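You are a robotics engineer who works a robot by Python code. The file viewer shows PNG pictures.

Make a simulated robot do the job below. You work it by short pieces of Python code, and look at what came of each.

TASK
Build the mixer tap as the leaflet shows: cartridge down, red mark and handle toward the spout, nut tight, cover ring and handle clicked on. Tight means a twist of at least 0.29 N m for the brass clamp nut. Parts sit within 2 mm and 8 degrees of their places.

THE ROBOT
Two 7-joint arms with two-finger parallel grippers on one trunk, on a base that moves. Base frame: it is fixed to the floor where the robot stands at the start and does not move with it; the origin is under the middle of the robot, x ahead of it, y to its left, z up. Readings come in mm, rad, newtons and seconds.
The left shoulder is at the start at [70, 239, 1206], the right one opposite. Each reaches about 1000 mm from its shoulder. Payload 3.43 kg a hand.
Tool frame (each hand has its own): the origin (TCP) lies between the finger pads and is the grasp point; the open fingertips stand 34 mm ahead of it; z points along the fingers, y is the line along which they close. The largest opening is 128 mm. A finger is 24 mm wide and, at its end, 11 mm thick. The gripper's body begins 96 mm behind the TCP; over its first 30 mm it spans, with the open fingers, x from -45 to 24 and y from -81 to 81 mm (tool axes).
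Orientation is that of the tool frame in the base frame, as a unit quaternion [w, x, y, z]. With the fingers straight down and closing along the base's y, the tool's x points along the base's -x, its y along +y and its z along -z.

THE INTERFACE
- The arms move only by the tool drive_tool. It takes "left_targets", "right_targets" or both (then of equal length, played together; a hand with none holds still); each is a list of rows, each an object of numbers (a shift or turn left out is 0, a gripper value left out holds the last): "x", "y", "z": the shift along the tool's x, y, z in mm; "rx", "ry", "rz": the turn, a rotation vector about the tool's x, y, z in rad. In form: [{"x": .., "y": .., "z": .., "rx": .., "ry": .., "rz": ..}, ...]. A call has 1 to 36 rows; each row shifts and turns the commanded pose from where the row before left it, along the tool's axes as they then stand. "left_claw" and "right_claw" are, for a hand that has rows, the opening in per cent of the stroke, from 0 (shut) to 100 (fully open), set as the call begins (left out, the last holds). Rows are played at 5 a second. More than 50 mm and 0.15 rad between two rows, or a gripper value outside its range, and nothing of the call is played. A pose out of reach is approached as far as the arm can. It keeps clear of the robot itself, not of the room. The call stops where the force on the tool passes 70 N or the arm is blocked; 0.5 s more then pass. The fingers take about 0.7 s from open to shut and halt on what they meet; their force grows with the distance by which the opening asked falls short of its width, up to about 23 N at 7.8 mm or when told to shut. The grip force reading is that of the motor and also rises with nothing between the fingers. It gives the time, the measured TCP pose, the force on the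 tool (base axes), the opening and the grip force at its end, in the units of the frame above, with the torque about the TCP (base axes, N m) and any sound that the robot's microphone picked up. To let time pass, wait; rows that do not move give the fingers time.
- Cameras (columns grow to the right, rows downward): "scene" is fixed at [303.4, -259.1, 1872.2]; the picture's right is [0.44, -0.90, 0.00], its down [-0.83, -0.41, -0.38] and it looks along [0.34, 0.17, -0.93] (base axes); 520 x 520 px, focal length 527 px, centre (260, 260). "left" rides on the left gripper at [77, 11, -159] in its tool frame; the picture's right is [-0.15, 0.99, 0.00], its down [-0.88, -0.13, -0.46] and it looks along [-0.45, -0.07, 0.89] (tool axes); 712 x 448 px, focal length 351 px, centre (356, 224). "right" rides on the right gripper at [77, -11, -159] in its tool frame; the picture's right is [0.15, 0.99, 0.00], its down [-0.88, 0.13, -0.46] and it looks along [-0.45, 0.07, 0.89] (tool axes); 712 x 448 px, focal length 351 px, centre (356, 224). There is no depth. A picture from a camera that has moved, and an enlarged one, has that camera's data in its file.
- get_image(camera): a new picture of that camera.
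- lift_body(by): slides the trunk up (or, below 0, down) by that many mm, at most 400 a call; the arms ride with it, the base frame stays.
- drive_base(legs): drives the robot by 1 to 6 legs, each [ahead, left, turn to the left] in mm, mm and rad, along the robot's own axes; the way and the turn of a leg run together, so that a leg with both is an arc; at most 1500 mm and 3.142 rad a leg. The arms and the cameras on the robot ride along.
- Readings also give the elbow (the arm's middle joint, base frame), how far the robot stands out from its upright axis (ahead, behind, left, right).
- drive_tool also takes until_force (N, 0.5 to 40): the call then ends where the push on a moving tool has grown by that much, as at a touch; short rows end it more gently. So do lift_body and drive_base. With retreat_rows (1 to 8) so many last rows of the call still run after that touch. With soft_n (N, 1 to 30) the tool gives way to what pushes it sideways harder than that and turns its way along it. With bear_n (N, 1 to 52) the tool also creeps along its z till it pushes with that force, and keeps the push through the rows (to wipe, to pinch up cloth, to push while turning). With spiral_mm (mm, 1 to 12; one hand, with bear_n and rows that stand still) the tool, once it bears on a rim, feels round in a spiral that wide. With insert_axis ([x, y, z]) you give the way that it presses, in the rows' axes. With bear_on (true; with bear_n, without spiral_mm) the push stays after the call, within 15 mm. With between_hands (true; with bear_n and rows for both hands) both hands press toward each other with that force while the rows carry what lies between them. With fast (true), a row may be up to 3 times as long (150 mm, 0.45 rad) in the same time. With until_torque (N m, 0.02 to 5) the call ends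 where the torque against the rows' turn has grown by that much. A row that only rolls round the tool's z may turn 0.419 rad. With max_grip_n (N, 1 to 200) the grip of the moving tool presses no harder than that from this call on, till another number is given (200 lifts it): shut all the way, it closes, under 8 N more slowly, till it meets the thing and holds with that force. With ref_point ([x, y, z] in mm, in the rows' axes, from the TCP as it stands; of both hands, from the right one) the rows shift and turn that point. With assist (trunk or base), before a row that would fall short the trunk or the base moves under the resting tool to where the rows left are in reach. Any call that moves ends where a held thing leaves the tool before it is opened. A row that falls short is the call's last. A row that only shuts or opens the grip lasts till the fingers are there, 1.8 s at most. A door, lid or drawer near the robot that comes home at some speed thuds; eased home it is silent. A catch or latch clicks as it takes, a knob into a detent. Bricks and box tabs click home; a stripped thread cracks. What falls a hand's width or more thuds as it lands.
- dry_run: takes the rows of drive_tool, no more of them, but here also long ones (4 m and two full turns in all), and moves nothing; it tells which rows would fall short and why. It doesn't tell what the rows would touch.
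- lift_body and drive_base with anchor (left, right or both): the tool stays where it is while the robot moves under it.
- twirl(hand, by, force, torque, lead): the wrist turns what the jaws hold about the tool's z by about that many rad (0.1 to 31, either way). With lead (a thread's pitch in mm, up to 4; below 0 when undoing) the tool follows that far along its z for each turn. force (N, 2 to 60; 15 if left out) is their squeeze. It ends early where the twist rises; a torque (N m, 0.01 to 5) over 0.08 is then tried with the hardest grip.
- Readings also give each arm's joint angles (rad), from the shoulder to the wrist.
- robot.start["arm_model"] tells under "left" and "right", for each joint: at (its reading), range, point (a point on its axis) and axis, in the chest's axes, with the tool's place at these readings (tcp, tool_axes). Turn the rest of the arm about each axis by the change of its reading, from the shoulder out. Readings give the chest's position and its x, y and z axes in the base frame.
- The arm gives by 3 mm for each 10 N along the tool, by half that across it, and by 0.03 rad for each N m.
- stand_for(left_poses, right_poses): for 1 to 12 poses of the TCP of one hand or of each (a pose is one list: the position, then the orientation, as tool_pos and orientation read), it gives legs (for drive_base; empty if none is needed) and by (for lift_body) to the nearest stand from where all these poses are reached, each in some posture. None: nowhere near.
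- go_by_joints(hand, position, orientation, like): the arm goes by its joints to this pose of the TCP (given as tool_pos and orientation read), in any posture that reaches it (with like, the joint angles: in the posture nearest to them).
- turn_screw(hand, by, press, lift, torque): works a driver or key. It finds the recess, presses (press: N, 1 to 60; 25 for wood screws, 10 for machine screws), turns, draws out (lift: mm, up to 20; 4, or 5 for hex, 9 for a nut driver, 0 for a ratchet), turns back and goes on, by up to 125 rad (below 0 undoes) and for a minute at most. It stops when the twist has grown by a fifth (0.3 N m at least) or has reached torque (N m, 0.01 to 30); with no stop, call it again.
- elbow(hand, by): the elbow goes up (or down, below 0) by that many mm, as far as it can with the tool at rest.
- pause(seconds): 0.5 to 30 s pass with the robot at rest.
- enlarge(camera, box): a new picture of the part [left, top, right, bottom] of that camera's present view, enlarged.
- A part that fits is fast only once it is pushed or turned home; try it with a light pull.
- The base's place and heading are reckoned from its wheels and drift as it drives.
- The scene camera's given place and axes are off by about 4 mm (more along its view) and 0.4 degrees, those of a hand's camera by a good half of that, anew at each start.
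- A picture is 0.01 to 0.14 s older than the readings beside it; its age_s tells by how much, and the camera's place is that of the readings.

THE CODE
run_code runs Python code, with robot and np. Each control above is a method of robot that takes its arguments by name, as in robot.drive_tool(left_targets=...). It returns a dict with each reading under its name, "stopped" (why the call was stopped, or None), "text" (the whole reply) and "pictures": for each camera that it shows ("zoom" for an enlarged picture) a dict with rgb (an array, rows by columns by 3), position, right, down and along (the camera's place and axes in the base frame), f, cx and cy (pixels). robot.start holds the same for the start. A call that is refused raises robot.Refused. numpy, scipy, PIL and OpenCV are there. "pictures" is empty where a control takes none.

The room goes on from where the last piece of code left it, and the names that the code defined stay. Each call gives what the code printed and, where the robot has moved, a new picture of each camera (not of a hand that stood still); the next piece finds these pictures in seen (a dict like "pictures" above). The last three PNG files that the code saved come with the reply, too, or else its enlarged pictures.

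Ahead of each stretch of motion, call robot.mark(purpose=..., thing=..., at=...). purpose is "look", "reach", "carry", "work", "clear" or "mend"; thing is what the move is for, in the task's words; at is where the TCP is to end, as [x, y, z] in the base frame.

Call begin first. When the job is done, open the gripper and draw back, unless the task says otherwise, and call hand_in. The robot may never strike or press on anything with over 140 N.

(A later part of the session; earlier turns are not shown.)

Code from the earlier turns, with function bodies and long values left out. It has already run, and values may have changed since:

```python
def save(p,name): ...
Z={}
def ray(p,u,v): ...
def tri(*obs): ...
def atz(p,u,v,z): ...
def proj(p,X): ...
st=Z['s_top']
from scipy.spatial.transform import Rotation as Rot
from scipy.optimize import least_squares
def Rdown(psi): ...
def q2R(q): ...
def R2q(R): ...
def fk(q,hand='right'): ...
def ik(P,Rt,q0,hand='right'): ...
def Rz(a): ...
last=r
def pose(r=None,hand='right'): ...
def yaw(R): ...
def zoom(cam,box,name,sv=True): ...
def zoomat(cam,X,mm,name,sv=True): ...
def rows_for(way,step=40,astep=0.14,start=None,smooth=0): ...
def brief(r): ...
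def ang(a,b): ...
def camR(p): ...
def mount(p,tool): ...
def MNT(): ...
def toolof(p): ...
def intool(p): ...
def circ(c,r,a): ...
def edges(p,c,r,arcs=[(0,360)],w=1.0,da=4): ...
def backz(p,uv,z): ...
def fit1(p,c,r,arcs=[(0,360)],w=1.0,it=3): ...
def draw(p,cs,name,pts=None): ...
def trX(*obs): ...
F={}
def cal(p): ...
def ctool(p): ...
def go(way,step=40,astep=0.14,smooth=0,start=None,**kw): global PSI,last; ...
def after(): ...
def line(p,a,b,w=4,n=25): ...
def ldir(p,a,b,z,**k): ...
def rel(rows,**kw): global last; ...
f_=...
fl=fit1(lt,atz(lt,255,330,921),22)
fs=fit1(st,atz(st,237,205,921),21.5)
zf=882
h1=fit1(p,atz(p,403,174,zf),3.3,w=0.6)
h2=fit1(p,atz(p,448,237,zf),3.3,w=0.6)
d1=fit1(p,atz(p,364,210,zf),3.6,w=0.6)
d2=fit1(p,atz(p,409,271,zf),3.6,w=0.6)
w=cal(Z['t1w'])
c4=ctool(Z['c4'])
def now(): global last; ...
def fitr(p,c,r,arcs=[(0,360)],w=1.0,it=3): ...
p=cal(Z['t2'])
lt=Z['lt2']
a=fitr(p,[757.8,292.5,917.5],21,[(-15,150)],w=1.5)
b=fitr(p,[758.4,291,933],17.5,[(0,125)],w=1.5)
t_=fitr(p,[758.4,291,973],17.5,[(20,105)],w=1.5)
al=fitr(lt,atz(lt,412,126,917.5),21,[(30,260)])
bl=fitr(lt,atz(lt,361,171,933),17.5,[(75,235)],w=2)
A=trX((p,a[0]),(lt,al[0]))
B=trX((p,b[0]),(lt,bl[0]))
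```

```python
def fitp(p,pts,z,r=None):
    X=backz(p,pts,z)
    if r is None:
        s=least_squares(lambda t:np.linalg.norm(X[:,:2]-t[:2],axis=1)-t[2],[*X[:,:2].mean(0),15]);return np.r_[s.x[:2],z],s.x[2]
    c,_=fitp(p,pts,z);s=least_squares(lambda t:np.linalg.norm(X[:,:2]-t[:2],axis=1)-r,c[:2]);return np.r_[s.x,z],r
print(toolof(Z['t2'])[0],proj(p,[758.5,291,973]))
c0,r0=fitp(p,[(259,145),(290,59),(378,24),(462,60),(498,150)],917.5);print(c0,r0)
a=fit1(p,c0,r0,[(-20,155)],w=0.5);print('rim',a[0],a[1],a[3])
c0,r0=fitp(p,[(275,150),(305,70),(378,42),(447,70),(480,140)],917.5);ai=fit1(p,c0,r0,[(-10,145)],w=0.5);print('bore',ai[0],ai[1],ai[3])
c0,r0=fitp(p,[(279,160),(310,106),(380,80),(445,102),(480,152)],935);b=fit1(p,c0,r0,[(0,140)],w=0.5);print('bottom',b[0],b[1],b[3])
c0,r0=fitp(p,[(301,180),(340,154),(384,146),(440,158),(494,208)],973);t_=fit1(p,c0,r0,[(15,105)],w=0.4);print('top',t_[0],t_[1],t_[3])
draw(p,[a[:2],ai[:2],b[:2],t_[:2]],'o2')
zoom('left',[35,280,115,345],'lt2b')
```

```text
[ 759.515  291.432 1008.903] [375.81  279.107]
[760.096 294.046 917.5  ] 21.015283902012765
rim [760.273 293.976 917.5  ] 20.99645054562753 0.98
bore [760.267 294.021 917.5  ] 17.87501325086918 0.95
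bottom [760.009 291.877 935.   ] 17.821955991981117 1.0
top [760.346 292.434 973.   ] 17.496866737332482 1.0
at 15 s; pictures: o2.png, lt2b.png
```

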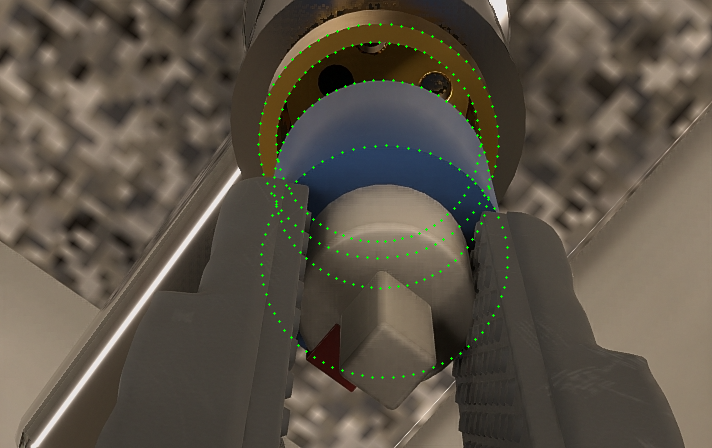

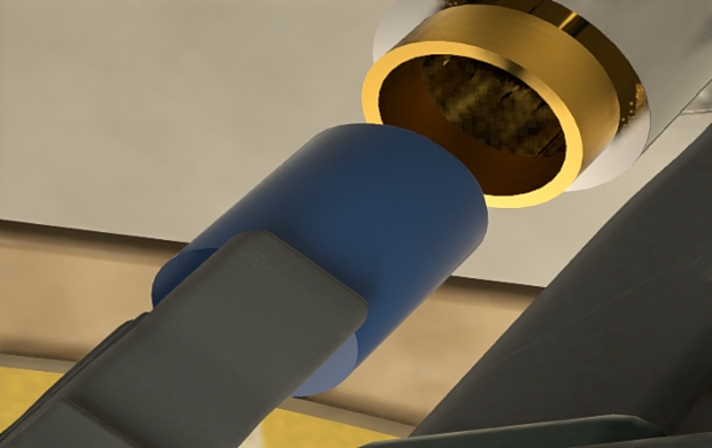

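```python
lt=Z['lt2b']
def offs(p1,a1,b1,p2,a2,b2):
    # shift camera 2 so that both agree on a, then triangulate b
    o,d=ray(p2,*proj(p2,a2));near=o+d*((a1-o)@d);q=dict(p2);q['position']=p2['position']+(a1-near)
    B,res=tri((p1,*proj(p1,b1)),(q,*proj(p2,b2)));return B-a1,res
al=fit1(lt,atz(lt,472,124,917.5),21,[(30,260)],w=0.8);print(al[0],al[1],al[3])
c0,r0=fitp(lt,[(318,136),(365,123),(430,141),(475,181),(487,225),(478,243)],938);bl=fit1(lt,c0,r0,[(70,240)],w=0.6);print(bl[0],bl[1],bl[3])
blr=fitr(lt,bl[0],17.5,[(70,240)],w=0.5);br=fitr(p,atz(p,*proj(p,b[0]),938),17.5,[(0,140)],w=0.5);print(blr,br)
print(offs(p,a[0],br[0],lt,al[0],blr[0]),offs(p,a[0],b[0],lt,al[0],bl[0]))
tl=fitp(lt,[(215,248),(175,257),(152,293),(355,335),(356,360),(340,385),(300,396)],973);print(tl, offs(p,a[0],t_[0],lt,al[0],tl[0]))
z=zoomat('right',[760,292,1000],32,'t2s')
```

```text
[759.422 296.88  917.5  ] 21.06974825018646 0.95
[759.404 295.839 938.   ] 17.076168261527148 0.79
(array([759.949, 295.764, 938.   ]), 0.126) (array([760.339, 292.898, 938.   ]), 0.022)
(array([ 0.127, -0.976, 20.9  ]), [0.0, 0.0]) (array([ 0.027, -1.076, 20.5  ]), [0.1, 0.1])
(array([760.004, 295.148, 973.   ]), np.float64(17.482295130240644)) (array([ 0.127, -1.476, 56.   ]), [0.1, 0.1])
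at 15 s; pictures: t2s.png
```

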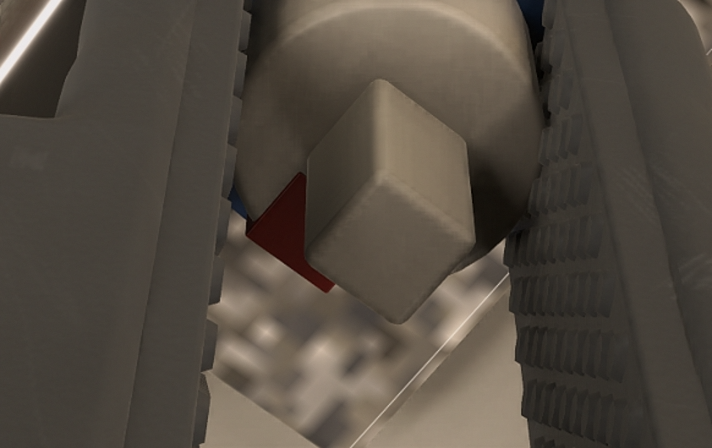

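```python
z=cal(Z['t2s']);print('mark',ldir(z,(247,236),(328,293),989)-90,ldir(z,(335,285),(390,322),1007)-90,ldir(z,(452,277),(410,319),1007),ldir(z,(301,172),(246,233),989))
def bw(d,rz=0):
    v=pose()[1].T@np.array(d,float);return dict(x=float(v[0]),y=float(v[1]),z=float(v[2]),rz=float(rz))
rel([bw([-0.1,1.1,-10]),bw([0,0,-8]),{}])
p=cal(zoomat('right',[759,293,935],70,'t3'));lt=zoom('left',[35,270,125,340],'lt3')
```

```text
mark 212.16666285482677 213.07325443826164 211.5312834935703 211.97977856577486
t 16.1 pos [755.9 292.4 991.3] yaw 62.26 z [ 0.  0. -1.] F [-0.2, 0.4, -0.1] T [0.01, -0.01, 0.0] gap 22.7 grip 21.8 stopped None
 q [1.491, 0.691, -1.368, 1.51, -1.648, 1.712, 0.325] chest [48.5, 127.6, 1203.8]
 > right joints allow a turn about the tool's z of: [2.618, -3.316]
 cam-derived [756.263 292.069 991.139] yaw 62.31 [-0.001  0.001 -1.   ]
at 16 s; pictures: scene, right, t3.png, lt3.png
```

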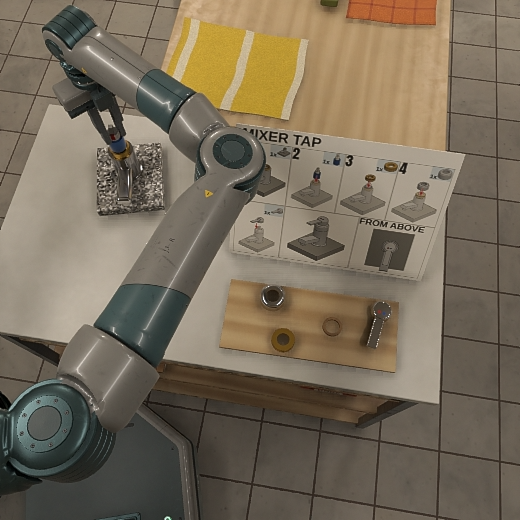

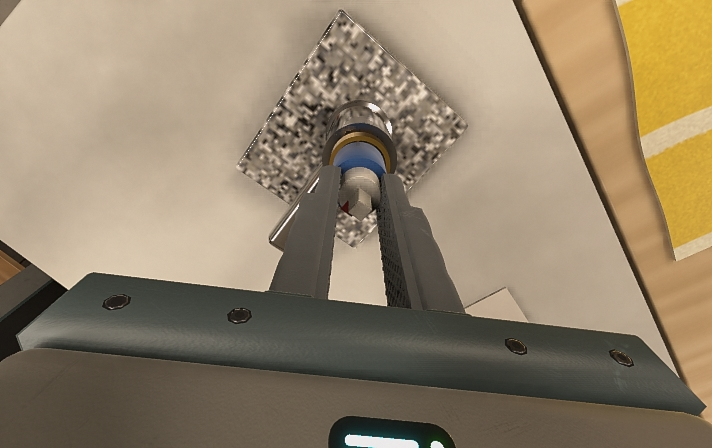

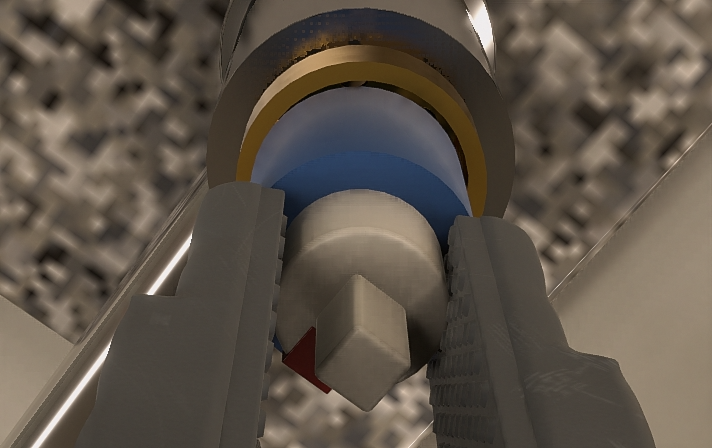

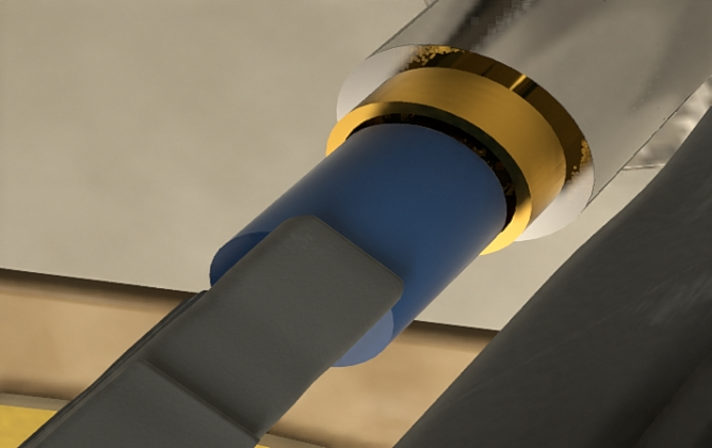

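```python
def sh(p0,c0,p1):
    # same pixel ray of the same camera, carried to a new picture (thing fixed in the hand)
    t0,R0=toolof(p0);t1,R1=toolof(p1);return t1+R1@(R0.T@(c0-t0))
def meas():
    z=zoomat('right',[759,293,935],70,'t3');p=cal(z);lt=zoom('left',[35,270,125,340],'lt3',False)
    print('tool',toolof(z)[0])
    t=toolof(z)[0]
    a=fit1(p,[758.5,293.5,917.5],21,[(-20,155)],w=2.0);a=fit1(p,a[0],21,[(-20,155)],w=1.0)
    b=fitr(p,sh(Z['t2'],np.array([760.35,292.95,938.3]),z),17.5,[(0,140)],w=0.5)
    al=fitr(lt,atz(lt,428,177,917.5),21.05,[(30,260)],w=0.8)
    c0,_=fitp(lt,[(345,141),(392,124),(450,138),(493,175),(507,215)],b[0][2],17.5);bl=fitr(lt,c0,17.5,[(80,230)],w=0.5)
    print(a[0],a[1],a[3],b,al,bl);print(offs(p,a[0],b[0],lt,al[0],bl[0]))
    draw(p,[a[:2],(b[0],17.5)],'o2');draw(lt,[(al[0],21.05),(bl[0],17.5)],'o1')
meas()
```

```text
tool [756.625 291.737 990.978]
[758.089 292.655 917.5  ] 20.986032751187174 0.91 (array([757.43 , 293.096, 920.336]), 0.024) (array([759.217, 296.883, 917.5  ]), 0.06) (array([758.832, 297.155, 920.336]), 0.087)
(array([-0.689,  0.445,  3.   ]), [0.1, 0.1])
at 16 s; pictures: t3.png, o2.png, o1.png
```

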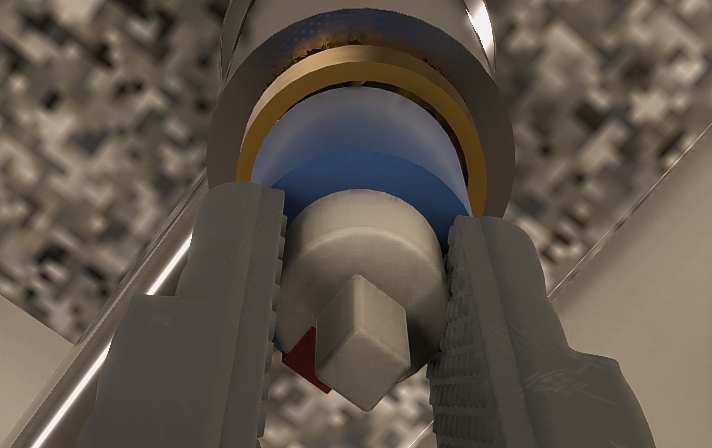

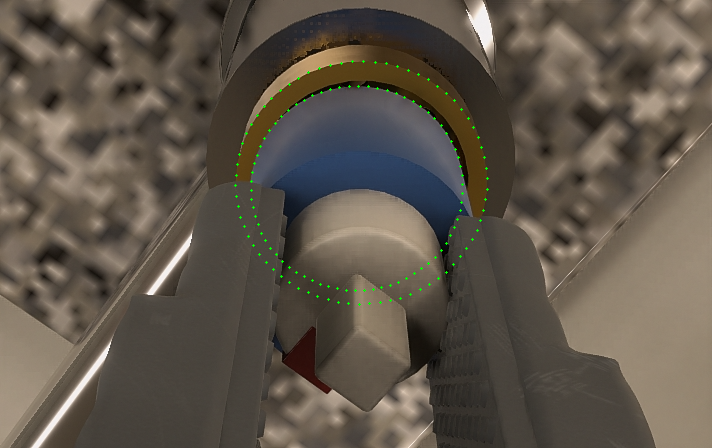

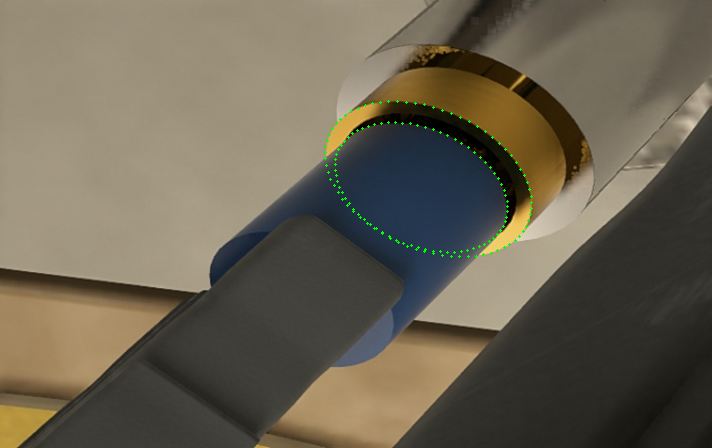

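```python
robot.mark(purpose='carry',thing='cartridge',at=[757,291.6,954])
rel([bw([0.6,-0.4,-1]),bw([0,0,-1.5]),bw([0,0,-2]),bw([0,0,-3.5])]+[bw([0,0,-4])]*6+[bw([0,0,-2])]*4,until_force=6)
zoomat('right',[759,293,925],70,'t4');zoom('left',[35,265,135,340],'lt4')
```

```text
t 19.7 pos [758.5 290.6 954.6] yaw 62.26 z [-0.003  0.001 -1.   ] F [-0.9, 0.4, 0.4] T [0.0, 0.0, -0.01] gap 22.7 grip 20.9 stopped stopped in row 14 (right hand): the force on the tool changed by as much as was asked; the commanded pose now lies on the row's line, as far along as the tool got
 q [1.44, 0.691, -1.382, 1.504, -1.681, 1.663, 0.314] chest [48.2, 127.6, 1203.7]
 > right joints allow a turn about the tool's z of: [2.618, -3.316]
 > stopped in row 14 (right hand): the force on the tool changed by as much as was asked; the commanded pose now lies on the row's line, as far along as the tool got
 cam-derived [758.75  291.567 955.234] yaw 62.27 [-0.002  0.001 -1.   ]
at 20 s; pictures: scene, right, t4.png, lt4.png
```

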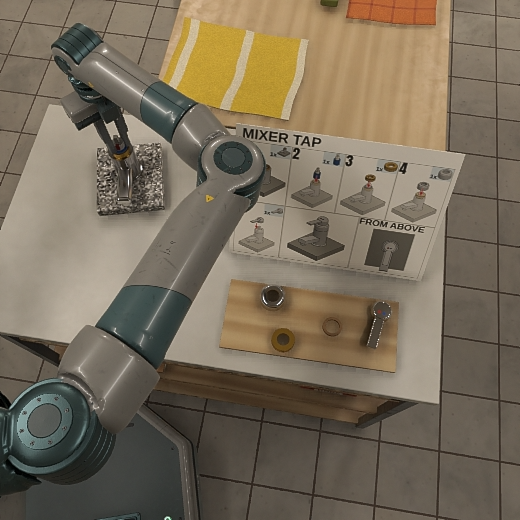

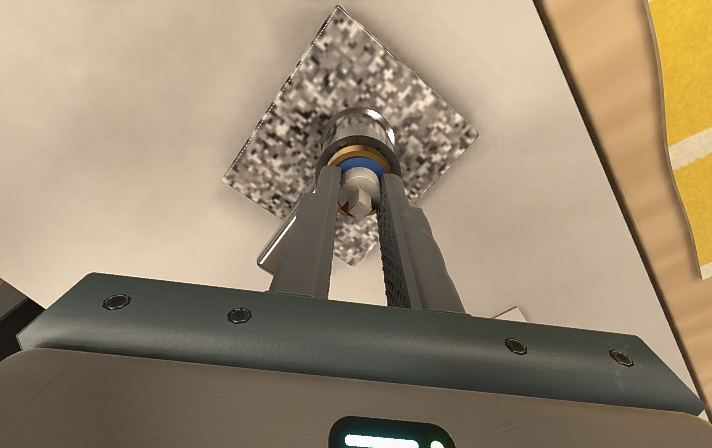

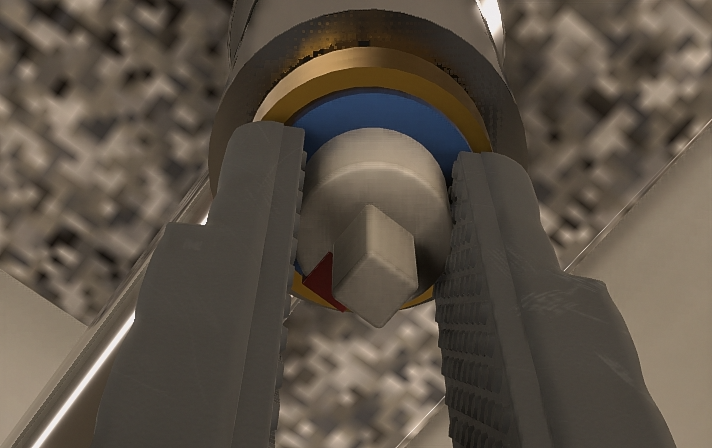

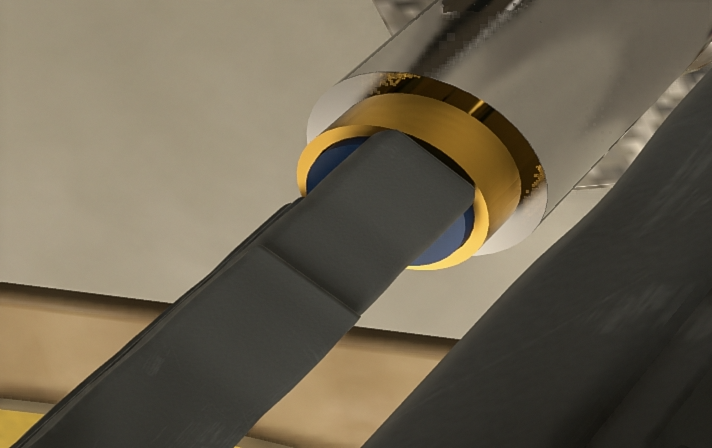

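```python
p1=cal(Z['t1']);p2=cal(Z['t2'])
a1=atz(p1,*proj(p1,F['t1'][0]),917.5)
print('floor depth',offs(p1,a1,atz(p1,448,237,884),p2,np.array([760.27,293.98,917.5]),atz(p2,435,87,884)),offs(p1,a1,atz(p1,403,174,884),st,fs[0],atz(st,238,282,884)))
robot.mark(purpose='work',thing='cartridge',at=[758.5,291,954])
rel([{},{},{}],bear_n=12)
zoom('left',[35,265,135,340],'lt5')
```

```text
floor depth (array([ 11.115,  -2.349, -35.5  ]), [0.0, 0.0]) (array([  2.415,  11.251, -34.   ]), [0.1, 0.1])
t 20.4 pos [758.3 290.9 954.4] yaw 62.42 z [ 0.002  0.001 -1.   ] F [0.3, -0.1, 11.9] T [-0.17, 0.01, 0.03] gap 22.7 grip 21.7 stopped None
 q [1.438, 0.689, -1.382, 1.499, -1.686, 1.662, 0.312] chest [47.8, 129.6, 1204.9]
 > right joints allow a turn about the tool's z of: [2.618, -3.316]
 cam-derived [758.752 291.717 954.797] yaw 62.43 [ 0.001  0.001 -1.   ]
at 20 s; pictures: scene, lt5.png
```

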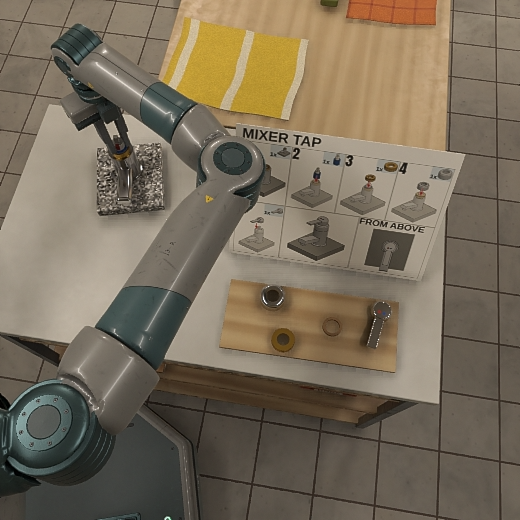

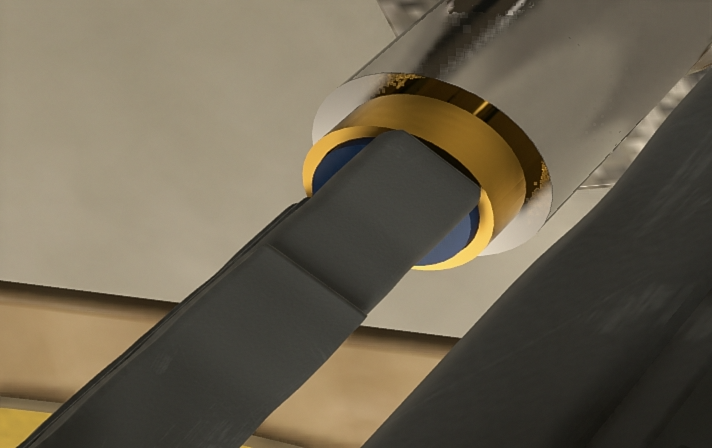

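```python
obs=[]
for k in ('n1','n2','n3','n4'):
    p=cal(Z[k]);f_=fit1(p,[554.5,-193.3,818.5],13,w=2.5);print(k,f_[0],f_[1],f_[3]);obs.append((p,f_[0]))
NUT=trX(*obs);print(NUT)
obs=[]
for k,uv in (('g1',(350,226)),('g2',(357,240)),('g3',(370,230)),('g4',None)):
    p=cal(Z[k]);f_=fit1(p,atz(p,*uv,829) if uv else [628,-134.5,829],14.7,w=1.0 if uv else 2);print(k,f_[0],f_[1],f_[3]);obs.append((p,f_[0]))
RING=trX(*obs);print(RING)
p=cal(Z['n3']);c=fit1(p,NUT[0],13,w=2.5)[0];draw(p,[(c,13),(c-[0,0,3],13),(c,24.5),(c-[0,0,14],24.5)],'o1')
save(Z['h4'],'h4.png');save(Z['h1'],'h1.png')
t,_=now()
rows,_=rows_for([(t+[0,0,60],62.4),([660,80,1030],130),([560,-170,960],200),([554.5,-193.3,900],205)],smooth=1);print(len(rows),robot.dry_run(right_targets=rows)['text'])
```

```text
n1 [ 553.929 -193.277  818.5  ] 12.95057910261062 1.0
n2 [ 555.311 -193.25   818.5  ] 13.102536588887554 1.0
n3 [ 554.587 -192.82   818.5  ] 13.045280105249413 1.0
n4 [ 554.235 -193.313  818.5  ] 13.007377767721852 0.98
(array([ 554.5, -193.3,  818.8]), [0.6, 0.8, 0.3, 0.3])
g1 [ 627.814 -134.322  829.   ] 14.737127037158459 0.93
g2 [ 629.004 -134.047  829.   ] 14.707993185497985 0.95
g3 [ 627.912 -133.61   829.   ] 14.665624844316051 0.99
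g4 [ 627.237 -134.5    829.   ] 14.585793633036776 0.95
(array([ 627.7, -134.6,  830. ]), [0.2, 1.0, 0.3, 0.8])
22 every row is in reach
at 20 s; pictures: scene, o1.png, h4.png, h1.png
```

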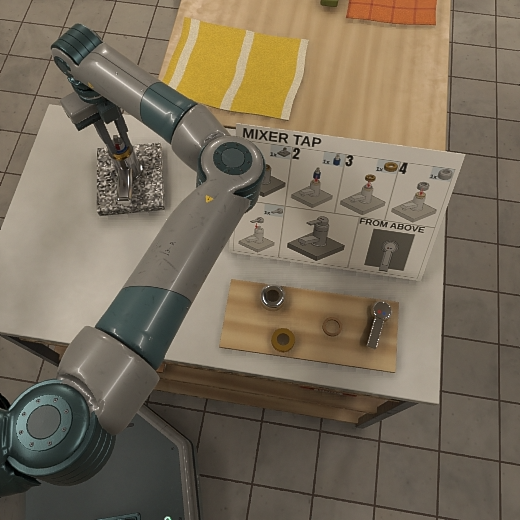

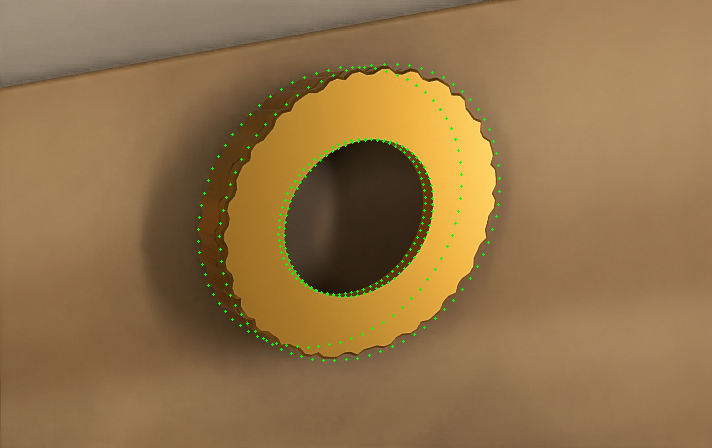

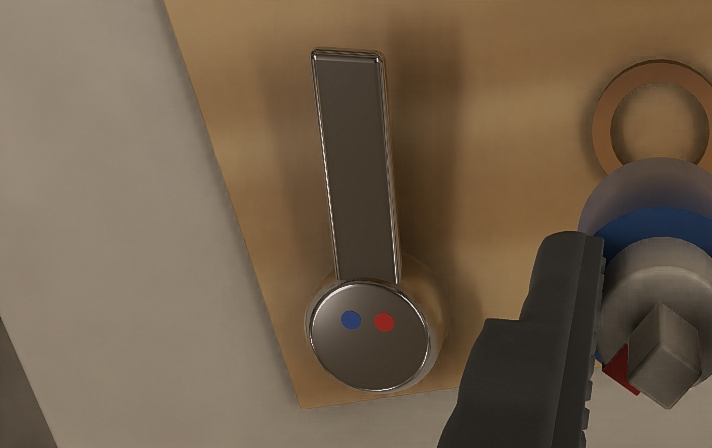

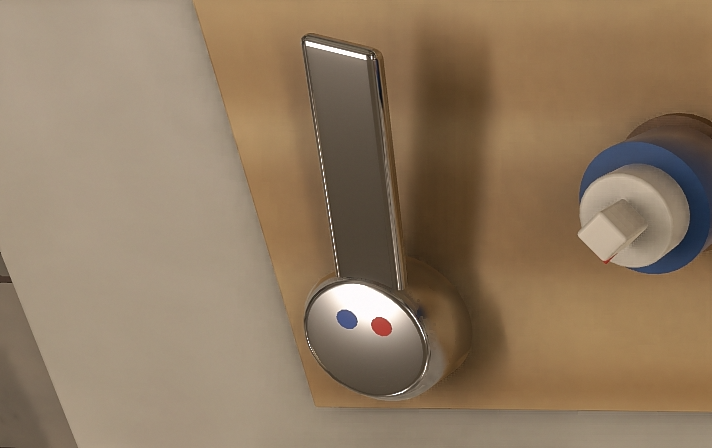

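```python
robot.mark(purpose='clear',thing='cartridge',at=[758,291,1012])
rel([{'z':-3},{'z':-3},{'z':-20},{'z':-32}],right_claw=54)
zoomat('right',[758.5,292.5,925],80,'t6');zoom('left',[15,265,135,360],'lt6')
robot.mark(purpose='reach',thing='brass clamp nut',at=[554.5,-193.3,842.5])
go([([735,235,1025],80),([660,70,1010],130),([562,-172,930],198),([554.5,-193.3,885],203,25)],smooth=2)
zoomat('right',[554.5,-193.3,820],80,'n5')
```

```text
t 22.2 pos [ 757.8  292.5 1007.9] yaw 62.42 z [ 0.003 -0.001 -1.   ] F [-0.1, 0.0, 0.3] T [-0.03, 0.03, 0.04] gap 68.6 grip 0.0 stopped None
 q [1.51, 0.684, -1.354, 1.501, -1.635, 1.742, 0.321] chest [49.2, 128.5, 1205.1]
 > right joints allow a turn about the tool's z of: [2.618, -3.316]
 cam-derived [ 757.854  292.791 1007.891] yaw 62.36 [ 0.001 -0.    -1.   ]
t 27.2 pos [ 556.3 -194.7  883.4] yaw 202.96 z [-0.004  0.001 -1.   ] F [-0.6, -0.3, -0.6] T [0.0, 0.0, -0.01] gap 68.6 grip 0.1 stopped None
 q [1.23, 1.981, -1.653, 2.346, -1.756, 1.194, -2.545] chest [48.0, 126.9, 1205.0]
 > right joints allow a turn about the tool's z of: [5.585, -0.349]
 cam-derived [ 556.865 -195.784  882.913] yaw 202.95 [-0.003  0.001 -1.   ]
at 27 s; pictures: scene, right, t6.png, lt6.png, n5.png
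```

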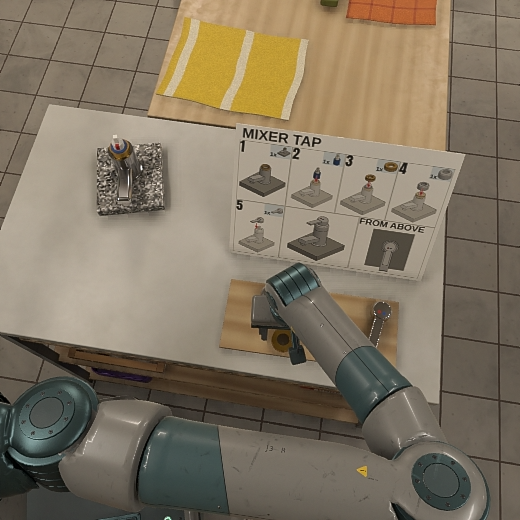

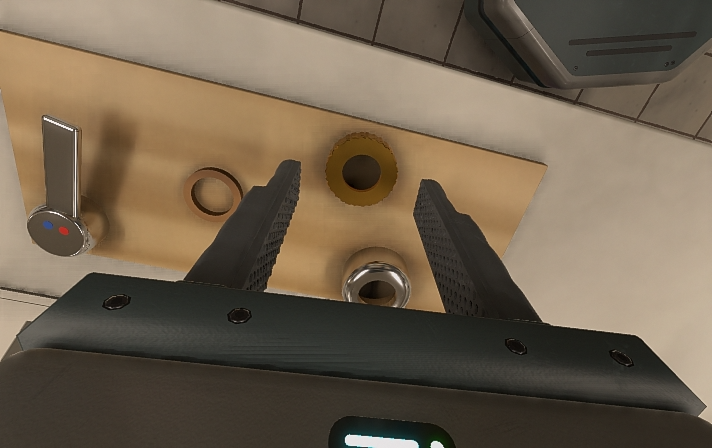

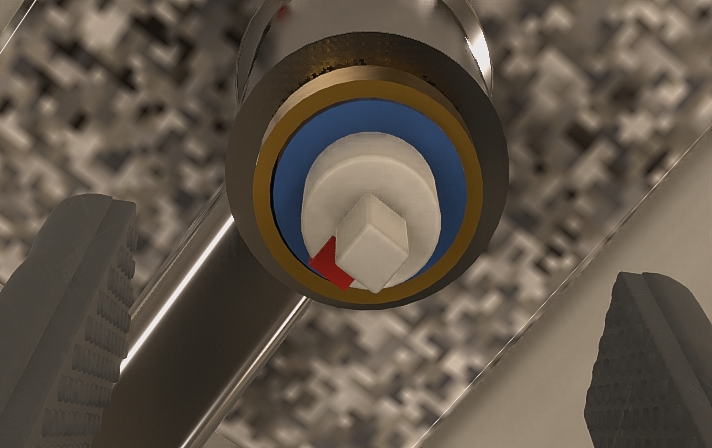

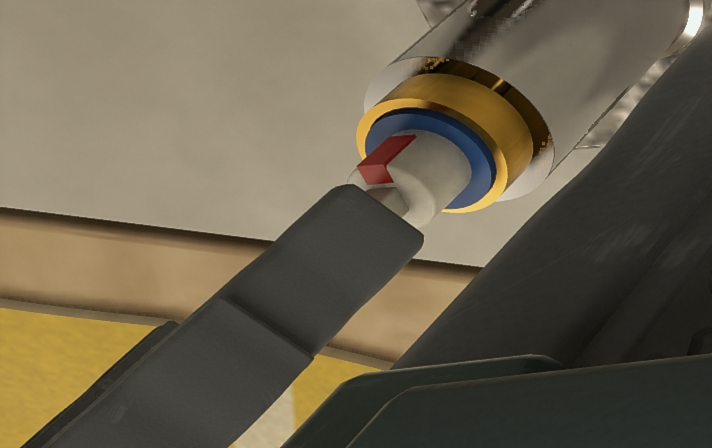

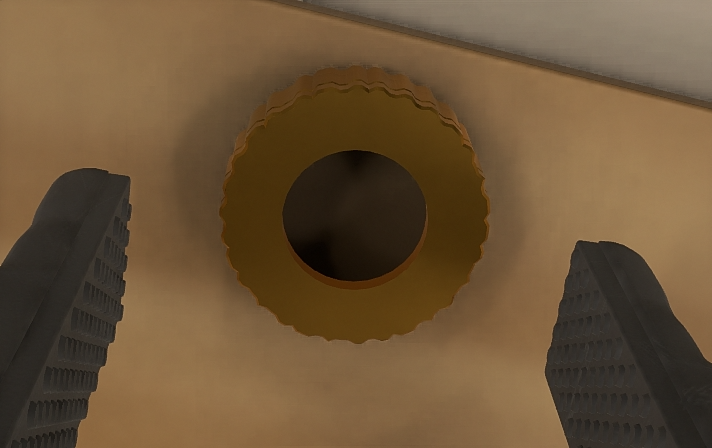

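```python
print(MNT()[0])
f=ctool(Z['f58']);print('finger check',atz(f,161,78,34),atz(f,563,136,34),atz(f,531,272,34))
c4=ctool(Z['t2']);print('cart in tool',fit1(c4,[0.8,0.2,36],17.5,[(-45,45)],w=0.8)[:2])
zoomat('right',[660,-355,830],130,'h5',False)
z=zoomat('right',[554.5,-193.3,820],80,'n5',False);p=cal(z)
c0,r0=fitp(p,[(282,217),(355,150),(428,220),(356,290),(304,170),(406,170)],818.8);f_=fit1(p,c0,r0,w=0.5);t,R=toolof(z);print(f_[0],f_[1],f_[3],t)
d=f_[0]+[0,0,23.5]-t;print(d)
rel([bw([d[0],d[1],d[2]*0.5]),bw([0,0,d[2]*0.3]),bw([0,0,d[2]*0.2]),{}])
z=zoomat('right',[554.5,-193.3,816],70,'n6');p=ctool(z)
f_=fit1(p,[0,0,23.5],13,[(-100,100)],w=1.5);print(f_[0],f_[1],f_[3])
```

```text
[  76.565  -11.111 -159.009]
finger check [ 12.221 -29.471  34.   ] [12.093 29.535 34.   ] [-10.147  29.485  34.   ]
cart in tool (array([ 1.415,  0.136, 36.   ]), np.float64(17.569307162092144))
[ 556.367 -194.847  818.8  ] 13.087863886243559 0.94 [ 557.429 -196.867  882.427]
[ -1.062   2.02  -40.127]
t 28.2 pos [ 555.8 -194.4  844.3] yaw 203.18 z [-0.004 -0.003 -1.   ] F [0.6, -1.2, 0.0] T [-0.02, 0.04, 0.03] gap 68.6 grip 0.0 stopped None
 q [1.189, 1.925, -1.749, 2.32, -1.857, 1.094, -2.489] chest [48.3, 127.1, 1205.0]
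 > right joints allow a turn about the tool's z of: [5.585, -0.524]
 cam-derived [ 556.049 -193.846  843.784] yaw 203.15 [-0.004 -0.003 -1.   ]
[ 0.593 -0.979 23.5  ] 12.92739850758731 0.92
at 28 s; pictures: scene, right, n6.png
```

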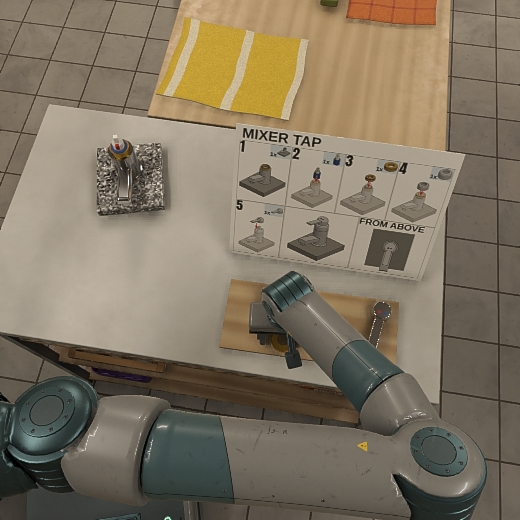

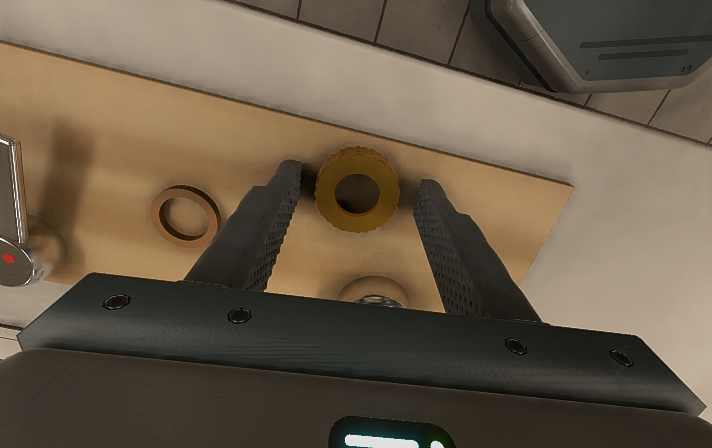

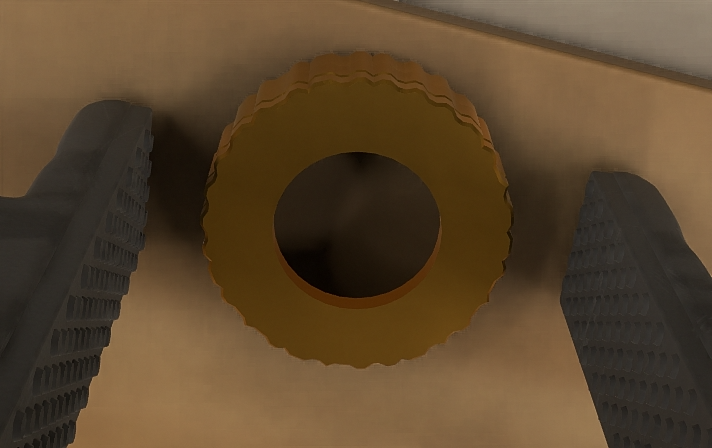

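```python
MFIX=MNT()
def MNT(): return MFIX
DC=np.array([-1.9,-1.85,0.])
rel([{'x':-0.5,'y':-0.9,'z':1.3},{}],right_claw=0)
assert 43<last['right_finger_gap']<50
z=zoomat('right',now()[0]-[0,0,26],70,'n7',False);p=ctool(z);f_=fit1(p,[0,0,23.5],13,[(-100,100)],w=1.5);print(f_[0],f_[1],f_[3])
robot.mark(purpose='carry',thing='brass clamp nut',at=[758,292.5,955])
t,_=now()
go([(t+[0,0,45],203,20),([580,-130,960],205),([690,140,1015],215),([750,280,1012],222),([758,292.5,1002],222)],smooth=2)
zoomat('right',[758.5,292.5,955],80,'t7');zoom('left',[15,265,135,360],'lt7')
```

```text
t 29.2 pos [ 554.7 -192.8  843.5] yaw 203.18 z [-0.002  0.002 -1.   ] F [0.2, 1.4, 4.5] T [-0.01, -0.03, 0.02] gap 47.4 grip 23.1 stopped None
 q [1.187, 1.927, -1.751, 2.316, -1.859, 1.086, -2.492] chest [47.7, 127.4, 1205.0]
 > right joints allow a turn about the tool's z of: [5.585, -0.524]
 cam-derived [ 555.112 -193.315  843.372] yaw 203.21 [-0.002  0.001 -1.   ]
[-0.844  0.367 23.5  ] 13.091004986948814 0.91
t 33.6 pos [ 760.7  292.1 1002.2] yaw 221.84 z [ 0.  0. -1.] F [0.9, 0.3, -0.5] T [0.01, 0.01, 0.01] gap 47.4 grip 22.0 stopped None
 q [1.484, 0.682, -1.328, 1.494, -1.656, 1.751, -2.47] chest [49.0, 129.9, 1205.6]
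 > right joints allow a turn about the tool's z of: [5.411, -0.524]
 cam-derived [ 761.209  291.984 1001.845] yaw 221.77 [-0. -0. -1.]
at 34 s; pictures: scene, right, t7.png, lt7.png
```

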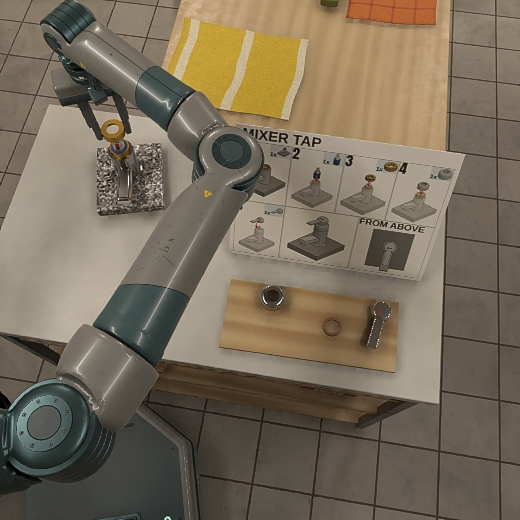

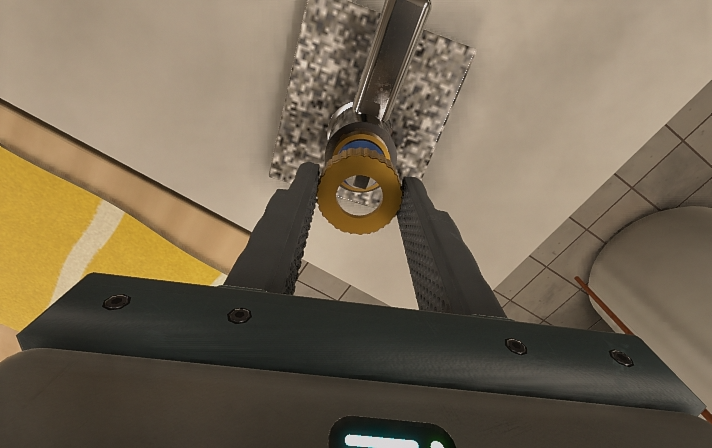

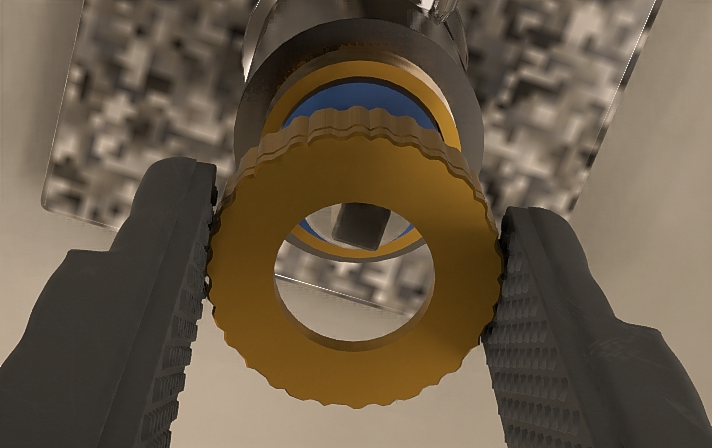

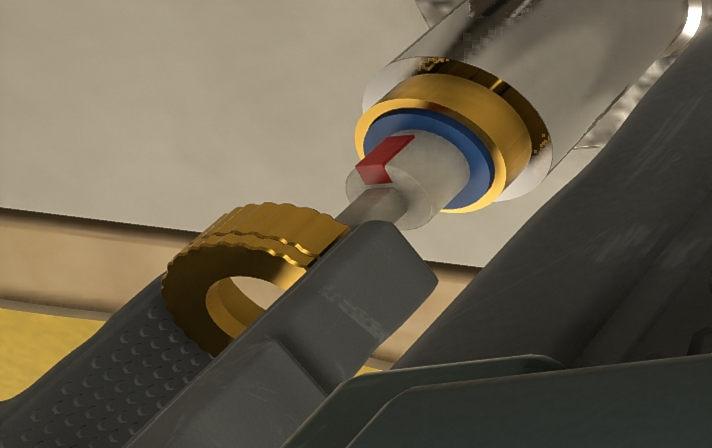

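```python
z=Z['t7'];p=cal(z);lt=Z['lt7'];print(toolof(z)[0], now()[0])
c0,r0=fitp(p,[(266,130),(300,80),(360,60),(425,85),(459,148),(352,262),(305,250),(410,250)],917.5);a=fit1(p,c0,r0,[(150,300),(20,80)],w=0.6);print('rim',a[0],a[1],a[3])
c0,r0=fitp(p,[(274,275),(355,202),(435,275),(355,352),(298,222),(412,222)],978.8);b=fit1(p,c0,r0,[(120,330)],w=0.5);print('hole',b[0],b[1],b[3])
al=fit1(lt,atz(lt,431,155,917.5),21.05,[(60,260)],w=1);print(al[0],al[1],al[3])
c0,r0=fitp(lt,[(280,289),(255,278),(232,276),(212,286),(206,305),(212,324),(228,341)],978.8);print(c0,r0);bl=fitr(lt,c0,13,[(160,310)],w=0.6);print(bl)
print(offs(p,a[0],b[0],lt,al[0],bl[0]))
print('in tool',fit1(ctool(z),[-0.8,0.3,23.0],13,[(-100,100)],w=1)[:2])
draw(p,[a[:2],b[:2]],'o2');draw(lt,[al[:2],(bl[0],13),(bl[0],24),(bl[0]-[0,0,14],24),(al[0]-[0,0,12],21),(al[0]-[0,0,12],27)],'o1')
```

```text
[ 761.717  291.867 1001.489] [ 761.209  291.984 1001.845]
rim [760.643 293.917 917.5  ] 21.644335856027958 0.8
hole [761.946 292.495 978.8  ] 13.098448942635125 0.96
[762.119 295.152 917.5  ] 21.133237971193743 0.88
[767.129 292.686 978.8  ] 13.947236671889126
(array([765.977, 292.134, 978.8  ]), 0.048)
(array([ 0.957, -1.917, 63.2  ]), [0.2, 0.2])
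in tool (array([-0.692,  0.339, 23.   ]), np.float64(13.09364040512682))
at 34 s; pictures: o2.png, o1.png
```

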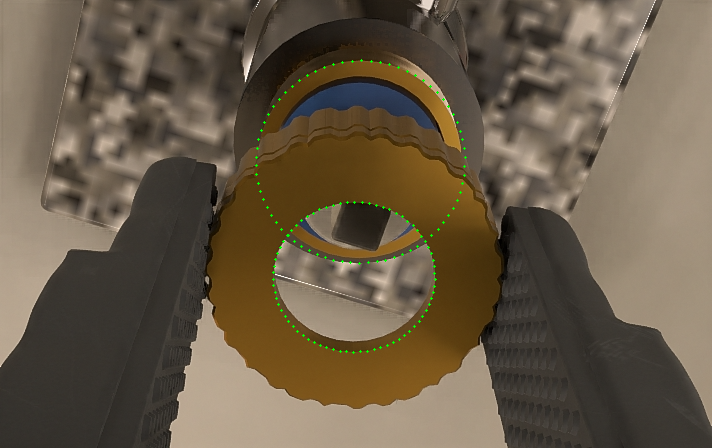

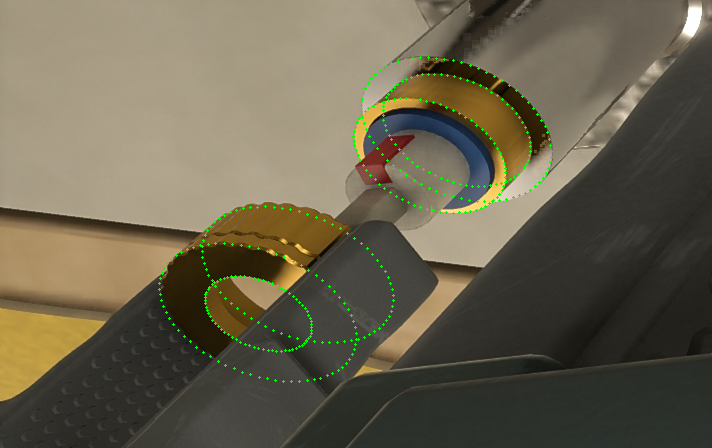

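```python
c0,r0=fitp(p,[(266,130),(300,80),(360,60),(425,85),(459,148),(355,257)],917.5);a=fit1(p,c0,r0,[(150,300),(20,80)],w=0.4);print('rim',a[0],a[1],a[3])
o,res=offs(p,a[0],b[0],lt,al[0],bl[0]);print(o,res)
assert np.linalg.norm(o[:2])<3.5
rel([bw([-o[0],-o[1],-12]),bw([0,0,-12]),bw([0,0,-9]),bw([0,0,-6]),{},{}])
zoomat('right',[760,292.5,935],70,'t8');zoom('left',[25,265,135,350],'lt8')
```

```text
rim [760.379 293.325 917.5  ] 21.04567795523314 0.98
[ 0.921 -1.625 63.5  ] [0.1, 0.1]
t 34.9 pos [758.9 292.  963.1] yaw 221.84 z [ 0.  0. -1.] F [0.2, 0.4, -0.4] T [0.0, 0.0, 0.0] gap 47.4 grip 23.1 stopped None
 q [1.431, 0.684, -1.346, 1.497, -1.693, 1.696, -2.47] chest [49.1, 129.9, 1205.6]
 > right joints allow a turn about the tool's z of: [5.585, -0.524]
 cam-derived [759.951 292.034 962.24 ] yaw 221.74 [-0.002 -0.001 -1.   ]
at 35 s; pictures: scene, right, t8.png, lt8.png
```

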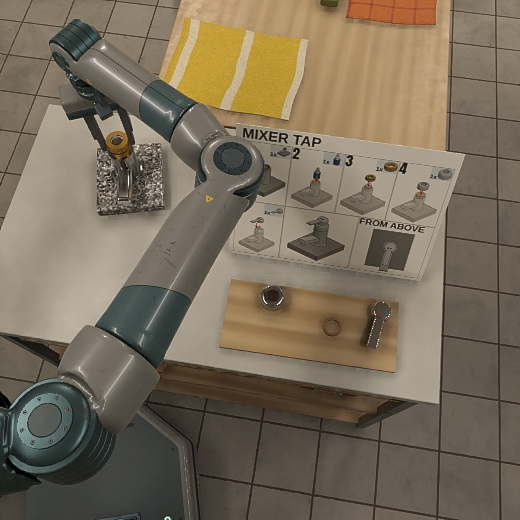

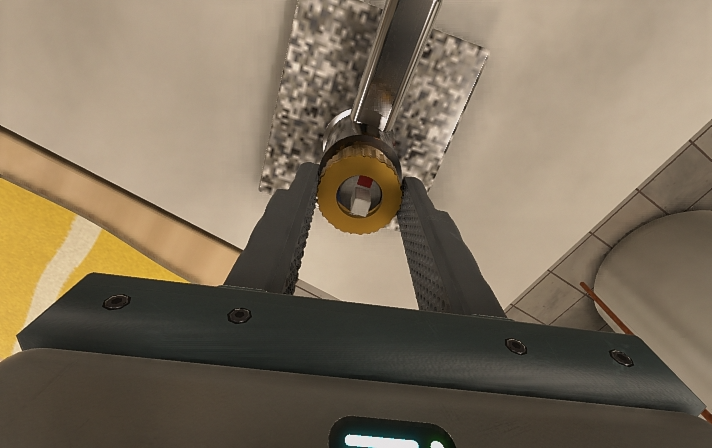

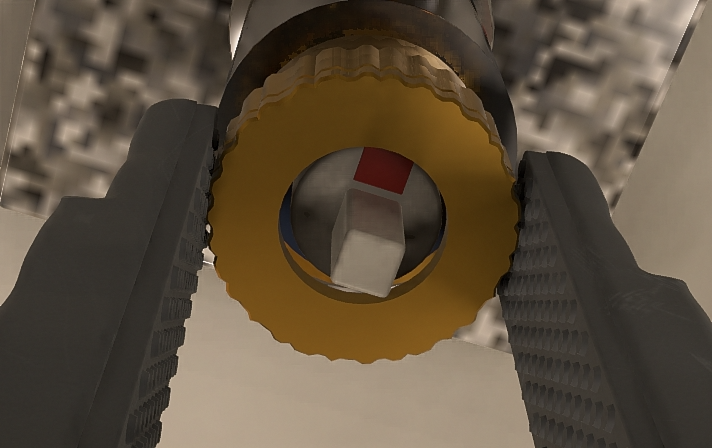

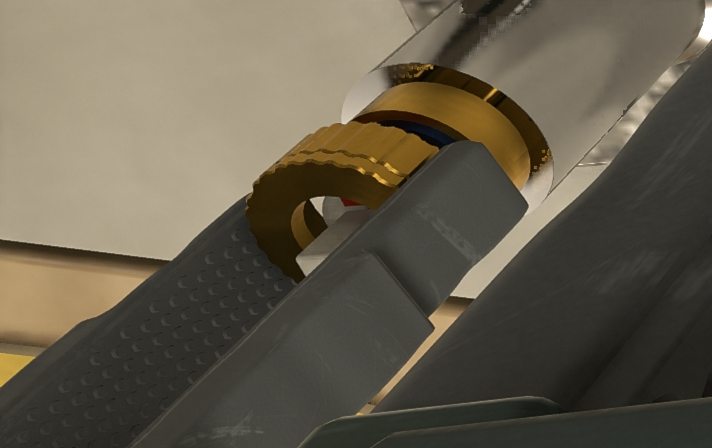

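```python
z=Z['t8'];p=cal(z);lt=Z['lt8'];t,R=toolof(z);print(t)
hb=fit1(ctool(z),[-0.3,0.3,22.0],13,[(-100,100)],w=1);print(hb[:2]);bc=t+R@hb[0];print('nut',bc)
dz=t[2]-962.5
print('stem',atz(p,367.5,263,952.3+dz))
c0,r0=fitp(p,[(229,75),(262,38),(310,10),(440,14),(490,55),(517,140)],905.5+dz);print(c0,r0);a=fit1(p,c0,r0,[(150,300)],w=0.6);print('shoulder',a[0],a[1],a[3])
al=fitr(lt,[762.1,295.15,905.5],27.1,[(60,260)],w=1);print(al)
c0,r0=fitp(lt,[(350,200),(320,196),(299,205),(290,224),(296,243),(374,212)],941,13);bl=fitr(lt,c0,13,[(160,300)],w=0.6);print(bl)
print(offs(p,a[0],bc,lt,al[0],bl[0]))
draw(p,[a[:2],(bc,13),(a[0]+[0,0,29],12),(a[0]+[0,0,46.8],4.5)],'o2');draw(lt,[(al[0],27.1),(bl[0],13),(bl[0],24)],'o1')
```

```text
[761.003 292.068 961.381]
(array([-0.235,  0.232, 22.   ]), np.float64(12.967633614172197))
nut [760.953 292.354 939.38 ]
stem [760.998 293.215 951.181]
[760.203 292.779 904.381] 27.053944067792507
shoulder [760.272 292.89  904.381] 26.901797046981567 0.9
(array([761.872, 295.902, 905.5  ]), 0.062)
(array([763.522, 293.922, 941.   ]), 0.059)
(array([ 0.128, -1.19 , 36.819]), [0.1, 0.1])
at 35 s; pictures: o2.png, o1.png
```

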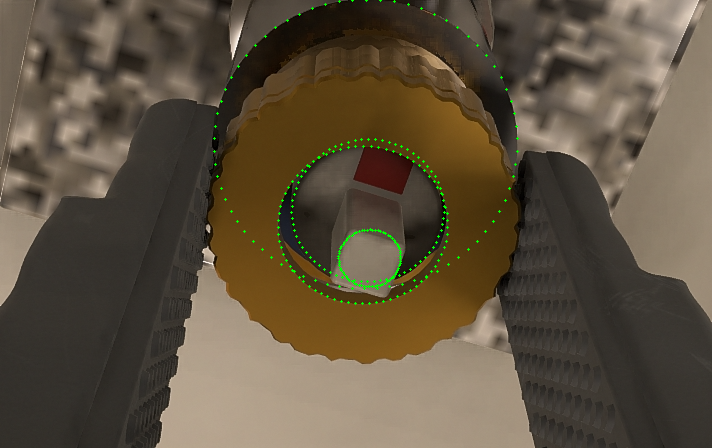

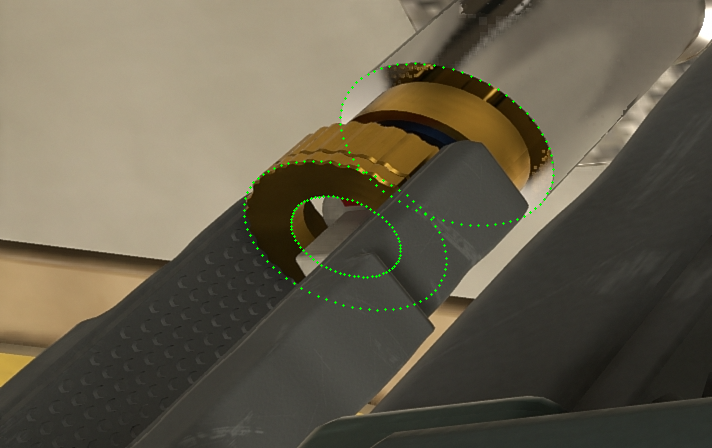

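```python
rel([bw([-0.1,1.0,-1]),bw([0,0,-1.5])]+[bw([0,0,-2.5])]*8,until_force=5)
zoomat('right',[760,292.5,928],70,'t9');zoom('left',[25,265,135,350],'lt9')
```

```text
t 37.2 pos [760.2 293.3 951.1] yaw 221.84 z [ 0.  0. -1.] F [-0.9, -0.5, 0.9] T [-0.03, -0.02, -0.04] gap 47.4 grip 23.0 stopped stopped in row 9 (right hand): the force on the tool changed by as much as was asked; the commanded pose now lies on the row's line, as far along as the tool got
 q [1.414, 0.681, -1.351, 1.492, -1.703, 1.679, -2.473] chest [48.8, 129.9, 1205.5]
 > right joints allow a turn about the tool's z of: [5.585, -0.524]
 > stopped in row 9 (right hand): the force on the tool changed by as much as was asked; the commanded pose now lies on the row's line, as far along as the tool got
 cam-derived [760.186 293.201 950.054] yaw 221.75 [-0.    -0.001 -1.   ]
at 37 s; pictures: scene, right, t9.png, lt9.png
```

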